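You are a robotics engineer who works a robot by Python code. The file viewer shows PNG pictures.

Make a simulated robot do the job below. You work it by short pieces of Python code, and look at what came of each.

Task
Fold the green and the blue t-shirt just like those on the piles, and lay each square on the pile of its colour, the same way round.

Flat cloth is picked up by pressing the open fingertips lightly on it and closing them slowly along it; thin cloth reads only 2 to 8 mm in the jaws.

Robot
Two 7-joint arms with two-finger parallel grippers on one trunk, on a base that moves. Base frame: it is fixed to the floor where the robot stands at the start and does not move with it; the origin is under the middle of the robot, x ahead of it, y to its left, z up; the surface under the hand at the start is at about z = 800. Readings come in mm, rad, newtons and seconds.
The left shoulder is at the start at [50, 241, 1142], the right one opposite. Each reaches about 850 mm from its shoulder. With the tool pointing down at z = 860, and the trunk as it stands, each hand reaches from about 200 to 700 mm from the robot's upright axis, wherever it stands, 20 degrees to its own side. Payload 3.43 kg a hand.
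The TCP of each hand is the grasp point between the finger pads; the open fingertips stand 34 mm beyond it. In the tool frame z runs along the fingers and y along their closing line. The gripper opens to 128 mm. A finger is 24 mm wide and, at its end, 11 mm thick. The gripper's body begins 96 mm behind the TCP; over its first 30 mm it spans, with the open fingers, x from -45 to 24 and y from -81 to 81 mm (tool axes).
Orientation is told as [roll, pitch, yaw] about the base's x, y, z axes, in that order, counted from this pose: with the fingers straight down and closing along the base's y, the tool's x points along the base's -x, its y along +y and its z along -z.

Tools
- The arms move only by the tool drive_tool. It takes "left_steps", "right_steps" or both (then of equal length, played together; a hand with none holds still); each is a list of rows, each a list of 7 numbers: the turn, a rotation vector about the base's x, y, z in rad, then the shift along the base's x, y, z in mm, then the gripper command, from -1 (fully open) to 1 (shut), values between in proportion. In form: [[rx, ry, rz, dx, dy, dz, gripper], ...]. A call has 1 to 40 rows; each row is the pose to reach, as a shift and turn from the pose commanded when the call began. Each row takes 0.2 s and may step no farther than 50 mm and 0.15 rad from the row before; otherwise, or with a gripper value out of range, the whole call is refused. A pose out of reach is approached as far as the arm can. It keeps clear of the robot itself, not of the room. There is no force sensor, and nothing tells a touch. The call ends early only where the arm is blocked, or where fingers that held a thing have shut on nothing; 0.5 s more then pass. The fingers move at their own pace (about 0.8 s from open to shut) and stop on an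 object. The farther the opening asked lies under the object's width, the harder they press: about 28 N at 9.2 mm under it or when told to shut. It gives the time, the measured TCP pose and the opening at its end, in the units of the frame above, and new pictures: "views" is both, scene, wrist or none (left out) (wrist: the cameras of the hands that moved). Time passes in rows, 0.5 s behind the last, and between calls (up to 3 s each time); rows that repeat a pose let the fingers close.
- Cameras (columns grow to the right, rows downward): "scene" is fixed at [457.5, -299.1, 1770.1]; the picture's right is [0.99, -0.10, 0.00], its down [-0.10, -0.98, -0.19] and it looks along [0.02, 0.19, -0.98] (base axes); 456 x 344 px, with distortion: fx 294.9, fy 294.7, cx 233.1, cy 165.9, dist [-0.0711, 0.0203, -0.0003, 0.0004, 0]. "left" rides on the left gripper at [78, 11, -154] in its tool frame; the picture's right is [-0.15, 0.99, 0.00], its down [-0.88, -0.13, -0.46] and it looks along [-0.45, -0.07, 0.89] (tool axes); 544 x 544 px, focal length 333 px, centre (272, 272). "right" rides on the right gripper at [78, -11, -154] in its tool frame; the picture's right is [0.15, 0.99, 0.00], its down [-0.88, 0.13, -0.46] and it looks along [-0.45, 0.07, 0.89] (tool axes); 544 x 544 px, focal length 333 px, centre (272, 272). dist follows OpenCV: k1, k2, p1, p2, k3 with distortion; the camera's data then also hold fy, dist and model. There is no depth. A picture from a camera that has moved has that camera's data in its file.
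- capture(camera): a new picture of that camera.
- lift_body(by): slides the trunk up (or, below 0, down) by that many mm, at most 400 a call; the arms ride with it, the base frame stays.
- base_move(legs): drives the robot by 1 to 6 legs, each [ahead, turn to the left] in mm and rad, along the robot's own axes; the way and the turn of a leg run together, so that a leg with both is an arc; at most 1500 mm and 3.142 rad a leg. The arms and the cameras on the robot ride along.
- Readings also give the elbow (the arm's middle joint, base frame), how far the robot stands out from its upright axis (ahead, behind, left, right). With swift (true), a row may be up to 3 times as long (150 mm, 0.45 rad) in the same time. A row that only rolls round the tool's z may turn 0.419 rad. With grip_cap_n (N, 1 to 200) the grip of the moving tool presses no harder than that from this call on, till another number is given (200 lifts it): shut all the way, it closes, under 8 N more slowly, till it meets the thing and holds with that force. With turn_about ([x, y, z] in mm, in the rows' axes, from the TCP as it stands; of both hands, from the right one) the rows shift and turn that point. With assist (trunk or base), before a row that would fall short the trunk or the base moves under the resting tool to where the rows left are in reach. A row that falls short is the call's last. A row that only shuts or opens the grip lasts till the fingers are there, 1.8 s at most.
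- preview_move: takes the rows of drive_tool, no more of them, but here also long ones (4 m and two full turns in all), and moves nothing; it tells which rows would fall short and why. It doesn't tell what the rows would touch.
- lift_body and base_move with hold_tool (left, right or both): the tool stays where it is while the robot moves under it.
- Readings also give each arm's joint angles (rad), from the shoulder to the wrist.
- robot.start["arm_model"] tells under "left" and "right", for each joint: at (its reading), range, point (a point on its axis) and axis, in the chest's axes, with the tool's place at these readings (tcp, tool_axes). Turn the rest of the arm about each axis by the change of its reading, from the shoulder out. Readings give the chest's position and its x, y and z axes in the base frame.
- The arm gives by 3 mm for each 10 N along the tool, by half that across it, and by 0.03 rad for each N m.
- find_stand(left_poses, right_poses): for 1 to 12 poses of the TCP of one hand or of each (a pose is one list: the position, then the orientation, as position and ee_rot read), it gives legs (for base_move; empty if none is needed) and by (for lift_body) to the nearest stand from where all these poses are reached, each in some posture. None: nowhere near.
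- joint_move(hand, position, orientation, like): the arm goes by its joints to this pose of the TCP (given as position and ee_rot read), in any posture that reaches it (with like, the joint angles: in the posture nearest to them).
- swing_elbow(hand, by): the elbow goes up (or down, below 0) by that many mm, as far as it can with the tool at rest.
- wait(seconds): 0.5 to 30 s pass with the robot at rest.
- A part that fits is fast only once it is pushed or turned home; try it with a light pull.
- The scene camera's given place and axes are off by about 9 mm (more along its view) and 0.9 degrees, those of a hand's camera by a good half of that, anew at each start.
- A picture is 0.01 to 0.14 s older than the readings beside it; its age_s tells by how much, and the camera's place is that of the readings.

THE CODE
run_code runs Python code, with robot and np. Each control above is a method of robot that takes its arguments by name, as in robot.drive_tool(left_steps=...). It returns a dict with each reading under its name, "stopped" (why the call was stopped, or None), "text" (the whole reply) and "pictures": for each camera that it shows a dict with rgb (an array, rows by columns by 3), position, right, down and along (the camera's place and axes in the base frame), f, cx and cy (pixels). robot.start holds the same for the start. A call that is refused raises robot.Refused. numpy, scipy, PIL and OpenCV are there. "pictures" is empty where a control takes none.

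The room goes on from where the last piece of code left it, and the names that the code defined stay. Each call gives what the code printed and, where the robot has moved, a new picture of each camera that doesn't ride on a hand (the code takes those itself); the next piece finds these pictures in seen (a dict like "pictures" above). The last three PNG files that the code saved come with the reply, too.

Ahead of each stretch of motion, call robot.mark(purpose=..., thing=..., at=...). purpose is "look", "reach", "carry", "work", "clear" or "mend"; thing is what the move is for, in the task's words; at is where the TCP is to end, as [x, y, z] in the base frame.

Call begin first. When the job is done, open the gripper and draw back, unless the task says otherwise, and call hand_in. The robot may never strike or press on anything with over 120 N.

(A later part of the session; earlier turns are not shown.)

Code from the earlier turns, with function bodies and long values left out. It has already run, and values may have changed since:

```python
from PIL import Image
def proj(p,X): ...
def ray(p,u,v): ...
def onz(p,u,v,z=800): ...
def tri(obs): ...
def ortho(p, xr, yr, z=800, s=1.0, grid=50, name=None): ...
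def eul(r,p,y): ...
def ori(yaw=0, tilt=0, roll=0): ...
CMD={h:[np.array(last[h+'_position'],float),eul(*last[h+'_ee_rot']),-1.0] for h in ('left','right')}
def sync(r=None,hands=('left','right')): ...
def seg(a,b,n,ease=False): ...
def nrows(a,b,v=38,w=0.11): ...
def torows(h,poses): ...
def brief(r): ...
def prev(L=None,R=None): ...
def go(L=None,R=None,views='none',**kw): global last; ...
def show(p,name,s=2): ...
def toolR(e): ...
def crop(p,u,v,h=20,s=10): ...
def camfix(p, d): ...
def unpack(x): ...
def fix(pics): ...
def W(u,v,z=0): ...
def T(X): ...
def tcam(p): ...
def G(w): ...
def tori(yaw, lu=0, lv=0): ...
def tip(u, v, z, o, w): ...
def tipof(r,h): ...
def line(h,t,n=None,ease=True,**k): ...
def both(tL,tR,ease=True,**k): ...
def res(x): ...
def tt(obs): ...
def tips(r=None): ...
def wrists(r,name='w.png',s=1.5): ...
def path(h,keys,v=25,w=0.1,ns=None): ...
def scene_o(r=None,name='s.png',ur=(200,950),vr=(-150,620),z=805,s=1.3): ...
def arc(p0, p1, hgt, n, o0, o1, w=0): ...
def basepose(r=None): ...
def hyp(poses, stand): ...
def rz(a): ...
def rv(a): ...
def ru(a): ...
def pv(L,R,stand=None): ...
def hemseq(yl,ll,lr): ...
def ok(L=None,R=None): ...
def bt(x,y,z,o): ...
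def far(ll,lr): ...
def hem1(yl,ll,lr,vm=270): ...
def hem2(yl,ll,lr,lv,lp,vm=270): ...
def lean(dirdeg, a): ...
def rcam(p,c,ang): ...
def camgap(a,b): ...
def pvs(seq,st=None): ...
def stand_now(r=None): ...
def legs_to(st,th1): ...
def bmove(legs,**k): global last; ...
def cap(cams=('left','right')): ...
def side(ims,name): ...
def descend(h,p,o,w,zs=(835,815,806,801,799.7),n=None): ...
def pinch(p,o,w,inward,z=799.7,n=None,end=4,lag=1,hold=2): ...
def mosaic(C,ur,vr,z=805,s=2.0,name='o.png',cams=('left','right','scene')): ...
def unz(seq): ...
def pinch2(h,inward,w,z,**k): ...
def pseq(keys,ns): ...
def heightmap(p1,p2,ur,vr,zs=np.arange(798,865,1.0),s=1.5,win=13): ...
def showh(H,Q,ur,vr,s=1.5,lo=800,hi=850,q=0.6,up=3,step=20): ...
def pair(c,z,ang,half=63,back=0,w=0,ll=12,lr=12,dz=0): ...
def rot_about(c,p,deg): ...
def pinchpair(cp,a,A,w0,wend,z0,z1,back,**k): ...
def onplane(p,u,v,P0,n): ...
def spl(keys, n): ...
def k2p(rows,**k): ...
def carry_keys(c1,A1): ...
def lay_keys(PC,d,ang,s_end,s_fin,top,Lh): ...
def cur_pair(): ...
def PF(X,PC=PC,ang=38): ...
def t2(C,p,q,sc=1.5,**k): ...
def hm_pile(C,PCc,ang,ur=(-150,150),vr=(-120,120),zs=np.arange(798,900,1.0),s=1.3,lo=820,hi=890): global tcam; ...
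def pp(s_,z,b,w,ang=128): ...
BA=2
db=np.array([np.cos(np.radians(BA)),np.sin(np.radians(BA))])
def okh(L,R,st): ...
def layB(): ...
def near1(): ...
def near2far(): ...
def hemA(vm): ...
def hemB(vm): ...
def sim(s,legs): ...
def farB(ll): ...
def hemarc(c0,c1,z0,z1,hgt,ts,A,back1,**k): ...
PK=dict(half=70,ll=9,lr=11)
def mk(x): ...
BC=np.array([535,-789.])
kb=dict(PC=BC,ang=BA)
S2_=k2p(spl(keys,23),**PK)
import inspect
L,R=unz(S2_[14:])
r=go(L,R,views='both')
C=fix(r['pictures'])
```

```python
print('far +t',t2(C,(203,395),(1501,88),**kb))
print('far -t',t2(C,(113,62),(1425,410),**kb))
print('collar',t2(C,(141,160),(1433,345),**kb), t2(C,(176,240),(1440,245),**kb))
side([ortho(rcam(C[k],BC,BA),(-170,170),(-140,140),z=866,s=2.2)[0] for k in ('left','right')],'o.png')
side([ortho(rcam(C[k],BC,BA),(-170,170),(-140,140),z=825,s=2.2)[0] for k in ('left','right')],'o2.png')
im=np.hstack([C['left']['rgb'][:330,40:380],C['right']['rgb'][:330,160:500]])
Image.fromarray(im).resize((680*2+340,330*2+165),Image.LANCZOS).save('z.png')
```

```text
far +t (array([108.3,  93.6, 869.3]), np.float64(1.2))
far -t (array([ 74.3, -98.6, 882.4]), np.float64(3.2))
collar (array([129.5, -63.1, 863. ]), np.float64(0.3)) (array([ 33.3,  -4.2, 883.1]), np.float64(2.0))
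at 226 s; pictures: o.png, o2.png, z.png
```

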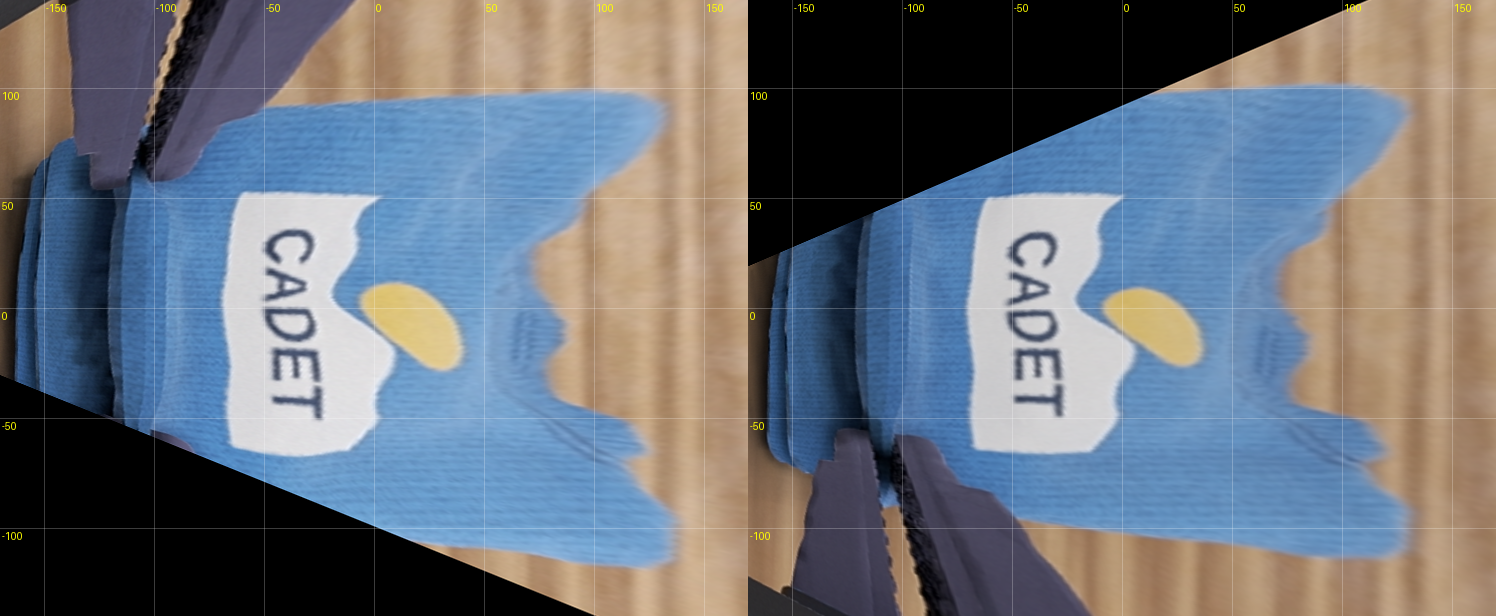

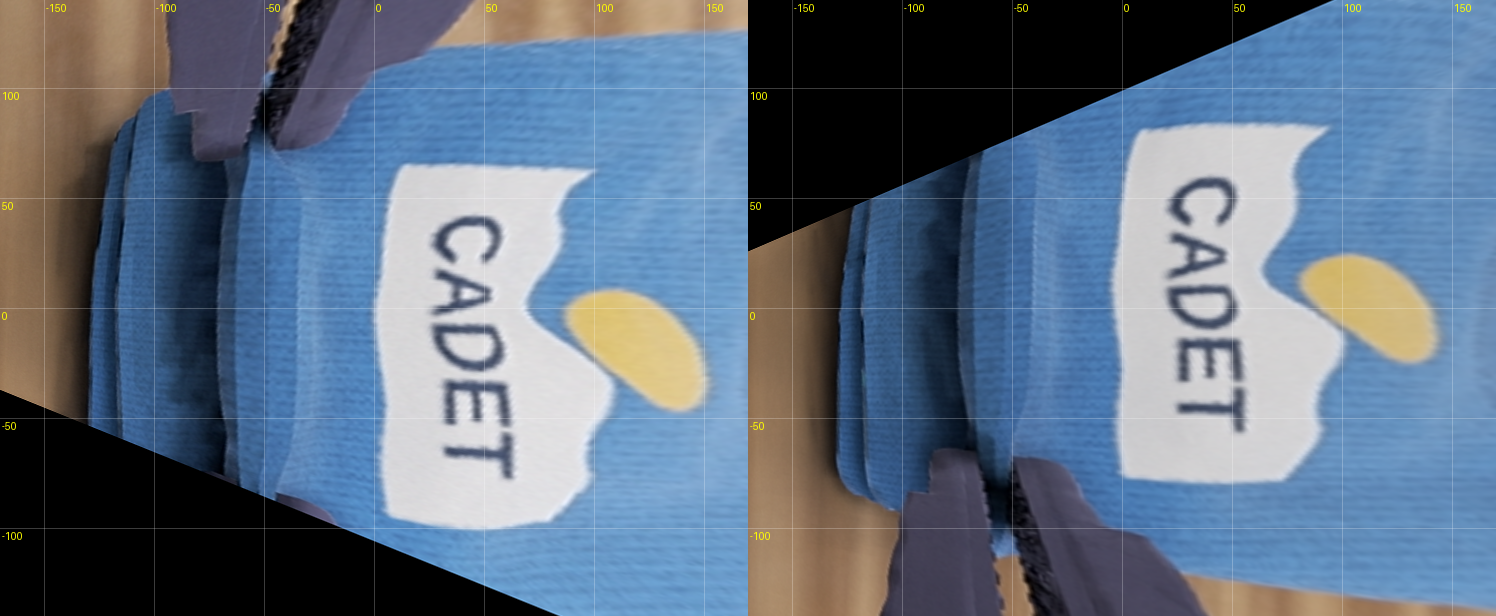

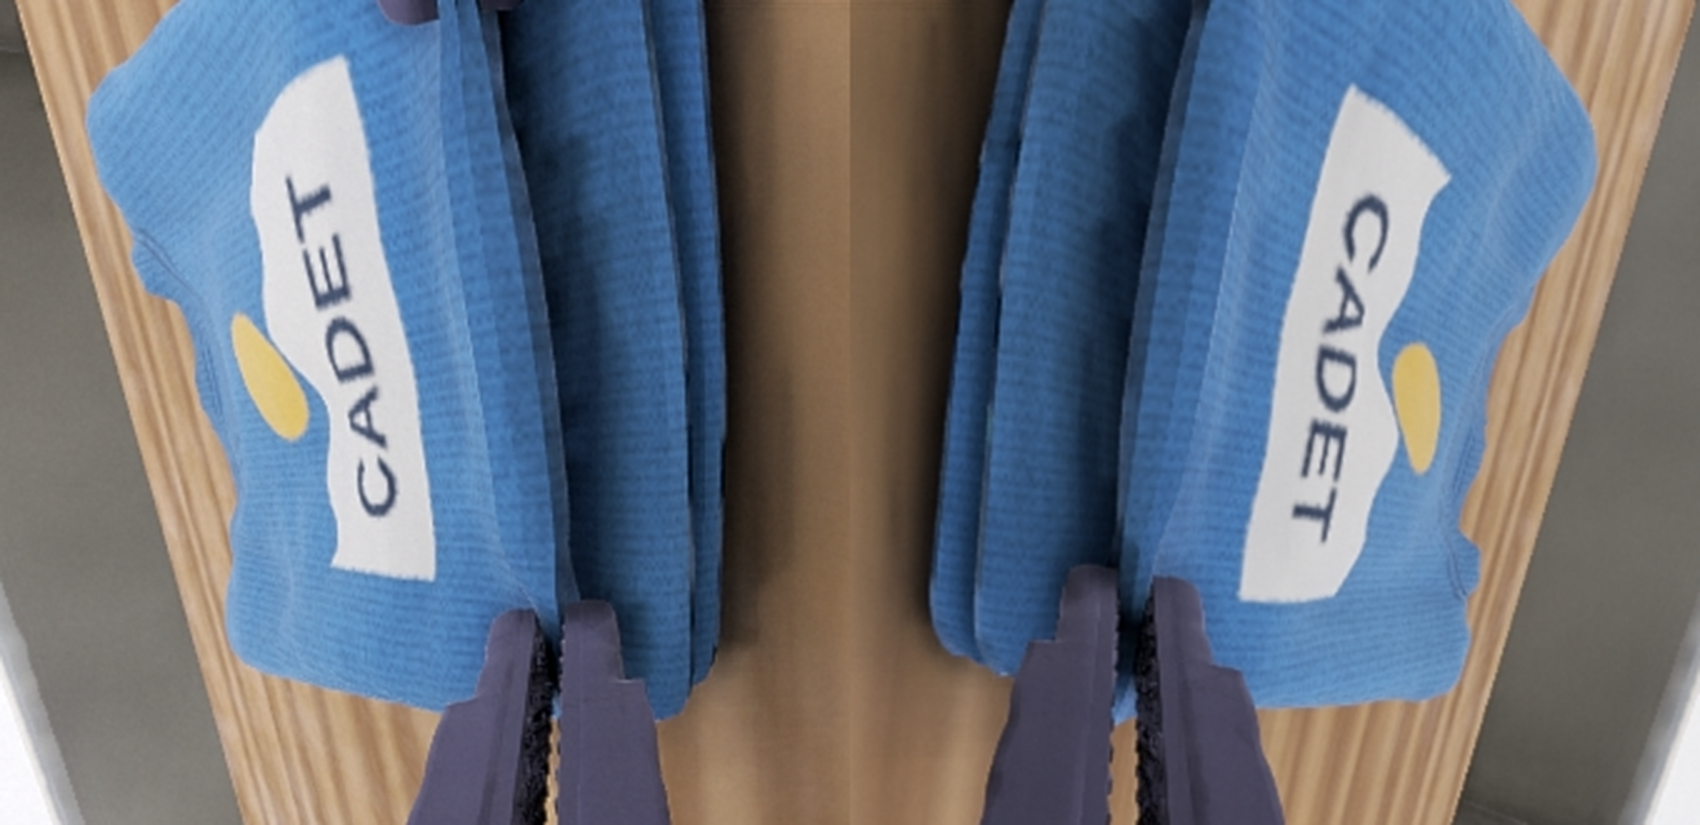

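```python
nb=np.array([-db[1],db[0]])
pp=lambda s_,z,b,w,t=3: pair(BC+s_*db+t*nb,z,92,back=b,w=w,**PK)
k0=pp(-107,853,48,0)
print(k0[0][2],CMD['left'][2])
L0,R0=pseq([k0],[2])
print(ok(L0,R0)[0])
robot.mark(purpose='carry',thing='blue t-shirt',at=[float(x) for x in k0[0][0]])
r=go(L0,R0,views='wrist'); tips(r); wrists(r); C=fix(r['pictures'])
def dotpos(C,col='y'):
    P=[]
    for h in ('left','right'):
        a=C[h]['rgb'].astype(int)
        m=(a[...,0]>190)&(a[...,1]>165)&(a[...,2]<140)&(a[...,1]-a[...,2]>60)&(a[...,0]-a[...,1]<45)
        import scipy.ndimage as ni
        m=ni.binary_opening(m,iterations=1)
        l,n=ni.label(m); 
        i=np.argmax(ni.sum(m,l,range(1,n+1)))+1
        y,x=ni.center_of_mass(l==i); P.append((C[h],x,y))
    X,e=tri(P); return PF(X,**kb),np.abs(e).max().round(1),[(round(p[1]),round(p[2])) for p in P]
print(dotpos(C))
side([ortho(rcam(C[k],BC,BA),(-170,170),(-140,140),z=863,s=2.2)[0] for k in ('left','right')],'o.png')
```

```text
1.0 1.0
True
t 228.1 stopped None
  left [318.7, -755.4, 876.6] [-48.5   6.   78.7] w 5.2 q [1.759, -0.293, -2.051, 1.859, -2.155, 1.627, 0.998] el [348.0, -546.0, 1191.0]
  right [308.0, -906.2, 875.8] [ 48.6   7.2 -86.1] w 6.4 q [1.094, 1.337, -1.496, 2.257, -2.372, 0.564, -0.787] el [-131.0, -1061.0, 1105.0]
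  base [-12.8, -524.5, -0.455] chest [-14.5, -519.5, 1145.4] [-316.0, 85.0]
left tip [ 425.2 -720.2  854.2] cmd [ 425.5 -719.8  853. ] w 5.2
right tip [ 430.7 -859.4  853.5] cmd [ 430.4 -859.7  853. ] w 6.4
(array([ -1.3,   1.7, 864.8]), np.float64(0.7), [(151, 158), (385, 154)])
at 228 s; pictures: scene, w.png, o.png
```

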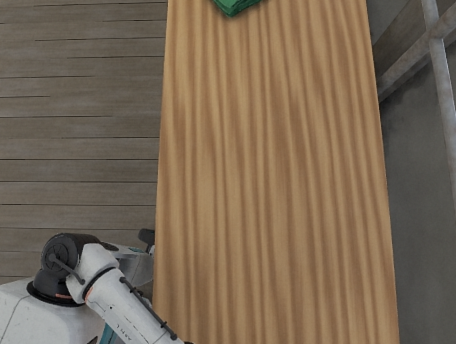

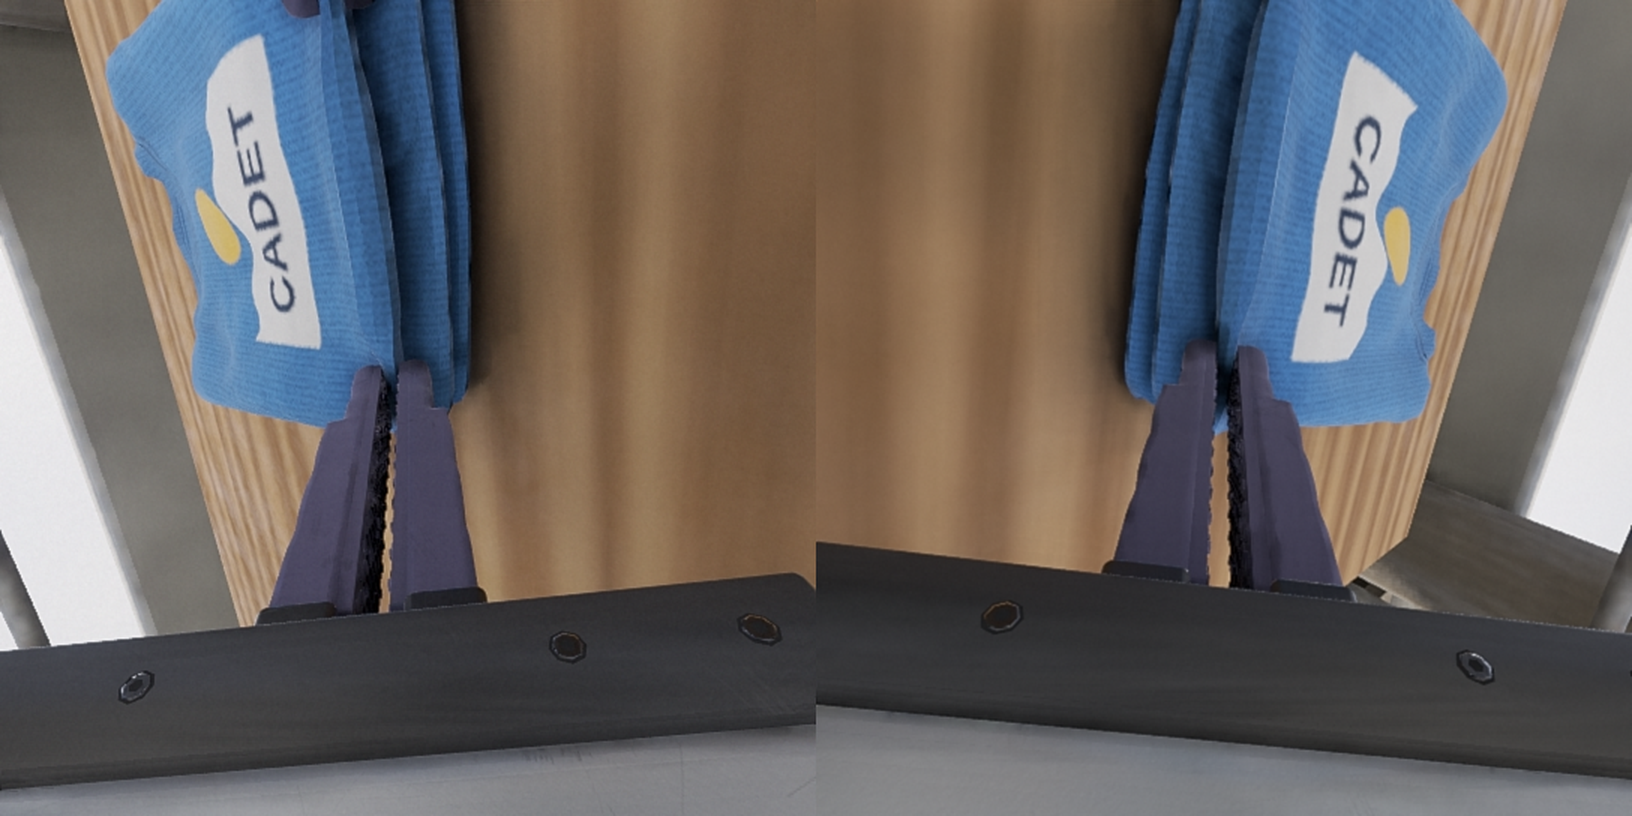

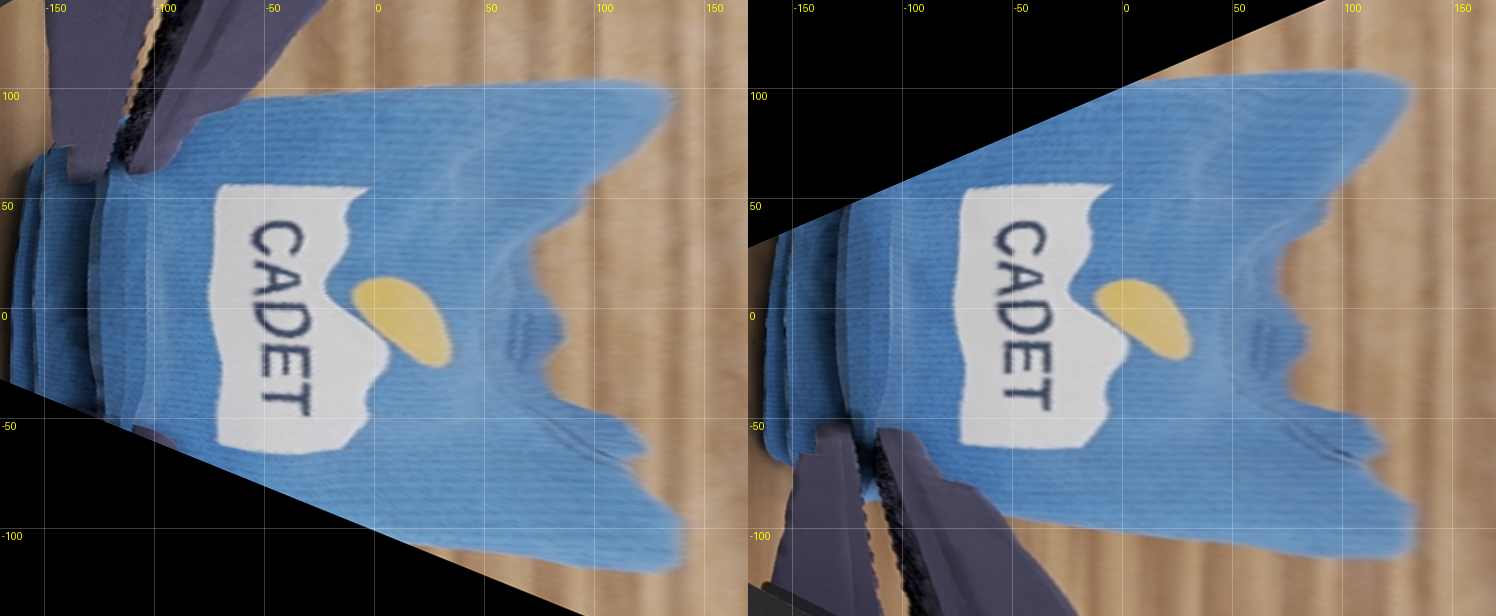

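```python
keys=[pp(-102,859,48,22),pp(-97,867,46,42),pp(-118,868,43,42),pp(-151,871,37,42),pp(-153,930,25,60),pp(-110,1000,12,128)]
L,R=pseq(keys,[2,2,2,2,3,3])
o=ok(L,R); print(o)
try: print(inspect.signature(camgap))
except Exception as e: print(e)
if o[0]:
    robot.mark(purpose='clear',thing='blue t-shirt',at=[float(x) for x in keys[-1][0][0]])
    r=go(L,R,views='both'); tips(r); wrists(r); C=fix(r['pictures'])
    side([ortho(rcam(C[k],BC,BA),(-170,170),(-140,140),z=858,s=2.2)[0] for k in ('left','right')],'o.png')
```

```text
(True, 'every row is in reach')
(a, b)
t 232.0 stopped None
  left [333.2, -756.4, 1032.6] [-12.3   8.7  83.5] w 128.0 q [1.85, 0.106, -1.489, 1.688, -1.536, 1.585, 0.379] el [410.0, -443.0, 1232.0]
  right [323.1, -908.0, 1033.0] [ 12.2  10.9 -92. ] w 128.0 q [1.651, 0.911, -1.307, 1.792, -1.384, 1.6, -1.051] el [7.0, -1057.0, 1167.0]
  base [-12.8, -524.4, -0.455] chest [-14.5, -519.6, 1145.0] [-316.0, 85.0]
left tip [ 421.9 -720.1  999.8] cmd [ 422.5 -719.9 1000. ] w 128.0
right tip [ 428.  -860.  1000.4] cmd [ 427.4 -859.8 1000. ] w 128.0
at 232 s; pictures: scene, w.png, o.png
```

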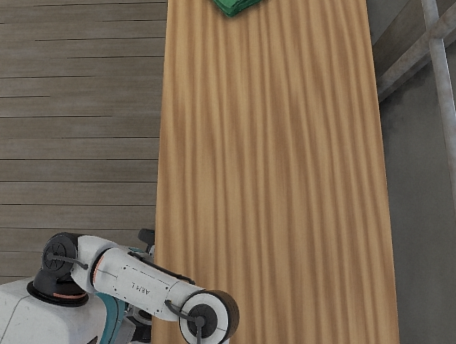

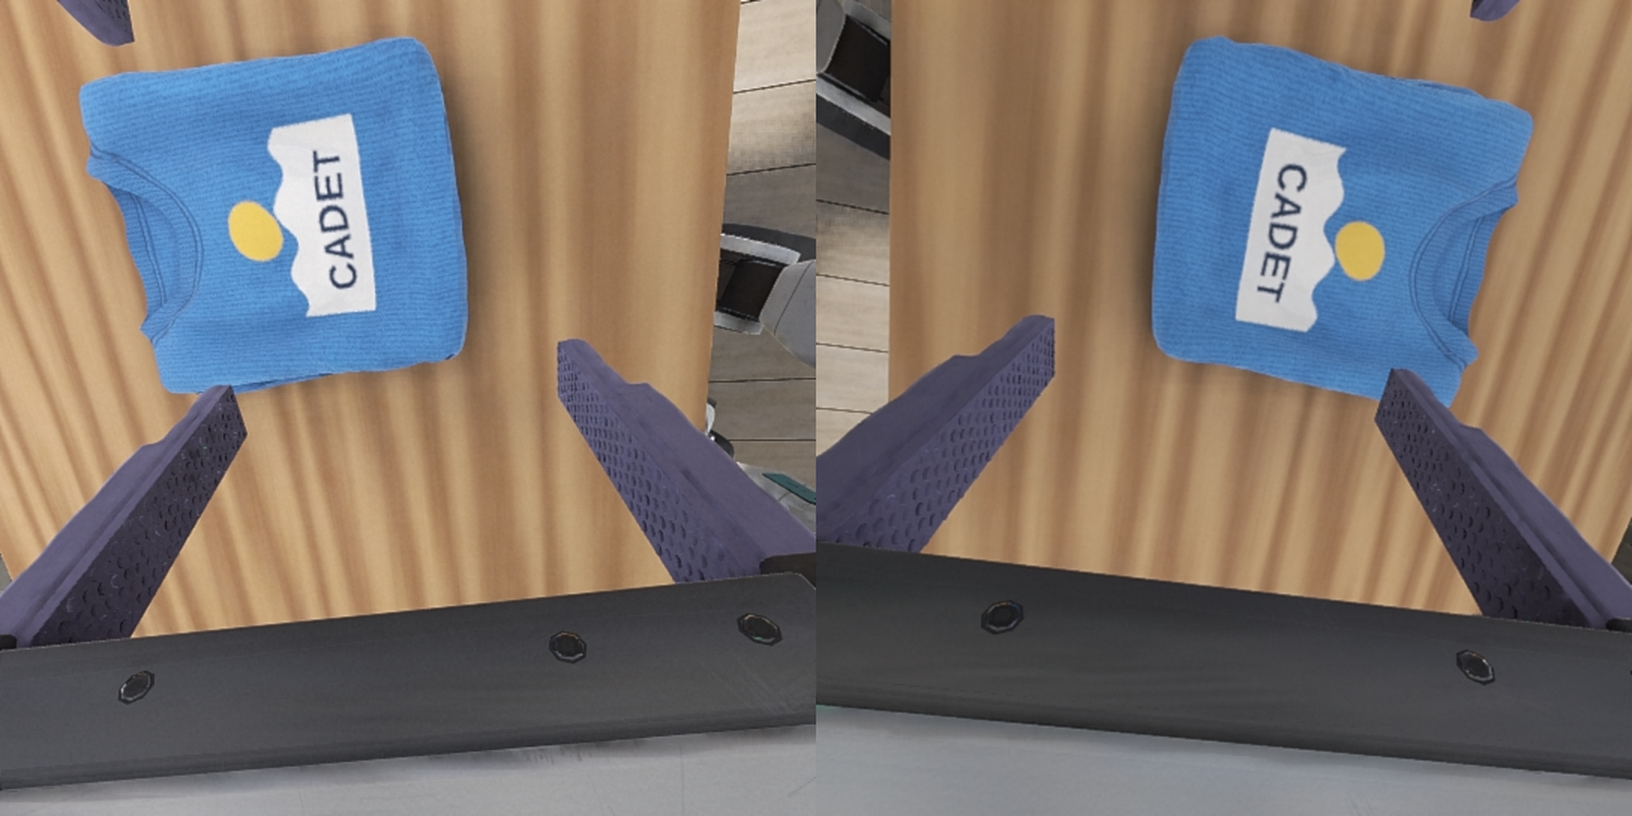

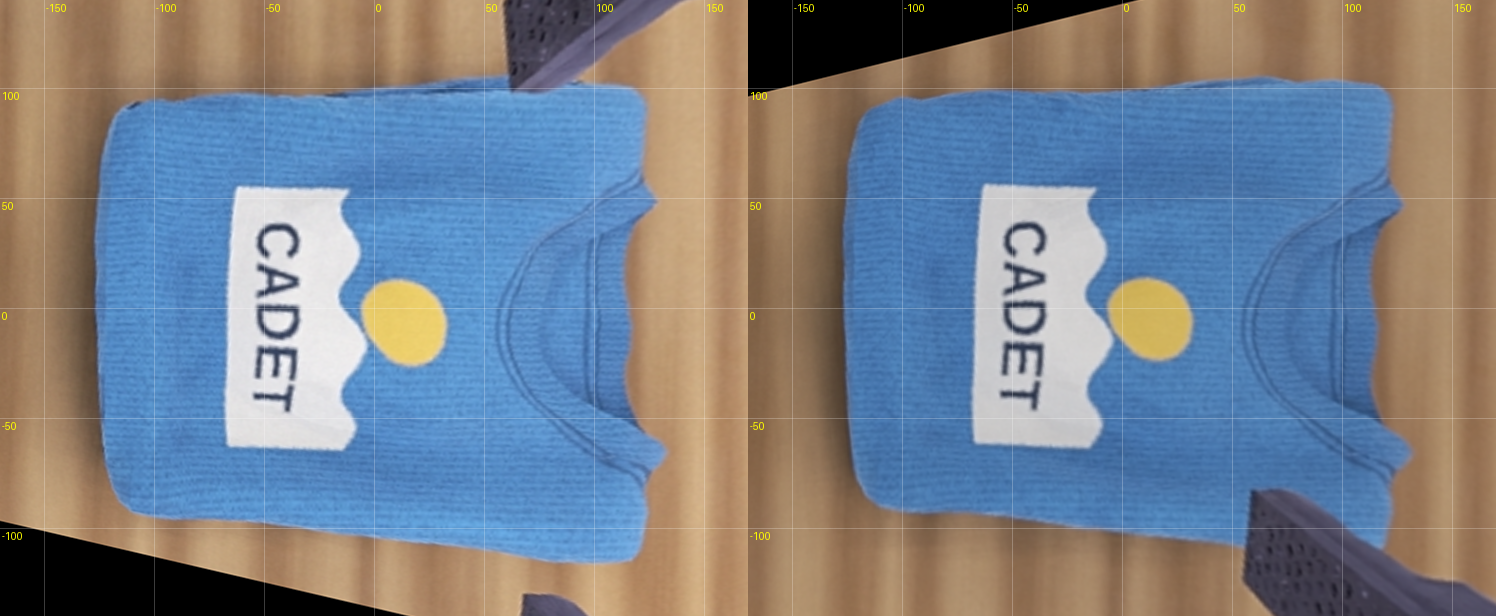

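```python
P={h:robot.capture(camera=h)['pictures'][h] for h in ('left','right','scene')}
C=fix(P)
print('dot',dotpos(C))
print('label',t2(C,(376,308),(1271,128),**kb),t2(C,(351,114),(1236,319),**kb))
print('collar tips',t2(C,(141,329),(1517,198),**kb),t2(C,(87,170),(1477,354),**kb))
print('change since release',[np.abs(P[h]['rgb'].astype(float)-r['pictures'][h]['rgb']).mean().round(1) for h in ('left','right')])
Image.fromarray(P['scene']['rgb'][:60,180:300]).resize((960,480),Image.LANCZOS).save('g.png')
```

```text
dot (array([  5.7,  -5.1, 871.6]), np.float64(0.2), [(170, 154), (362, 166)])
label (array([-65.4,  54. , 865.2]), np.float64(0.4)) (array([-68.1, -60.8, 862.1]), np.float64(0.5))
collar tips (array([127.3,  48.9, 857.3]), np.float64(0.2)) (array([129.5, -64.5, 860.1]), np.float64(0.4))
change since release [np.float64(3.2), np.float64(1.3)]
at 232 s; pictures: g.png
```

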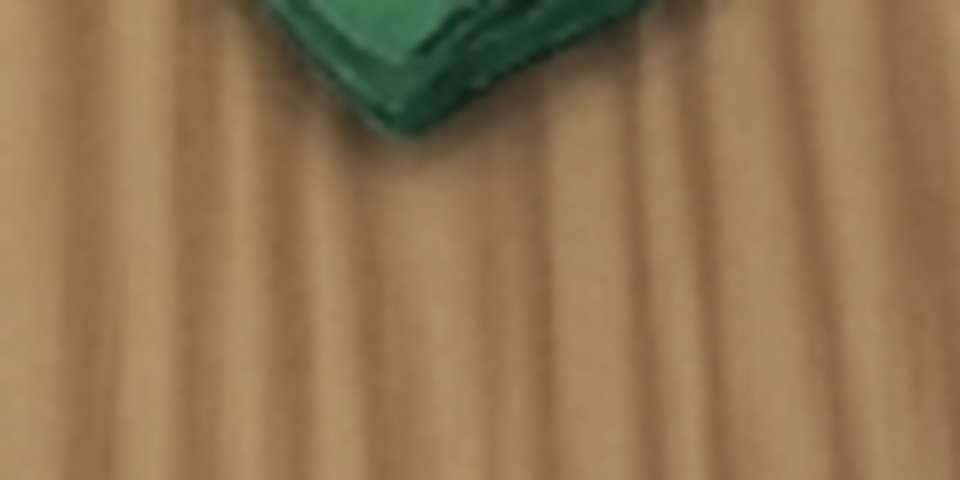

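Request:
hand_in()

```text
Handed in.
```

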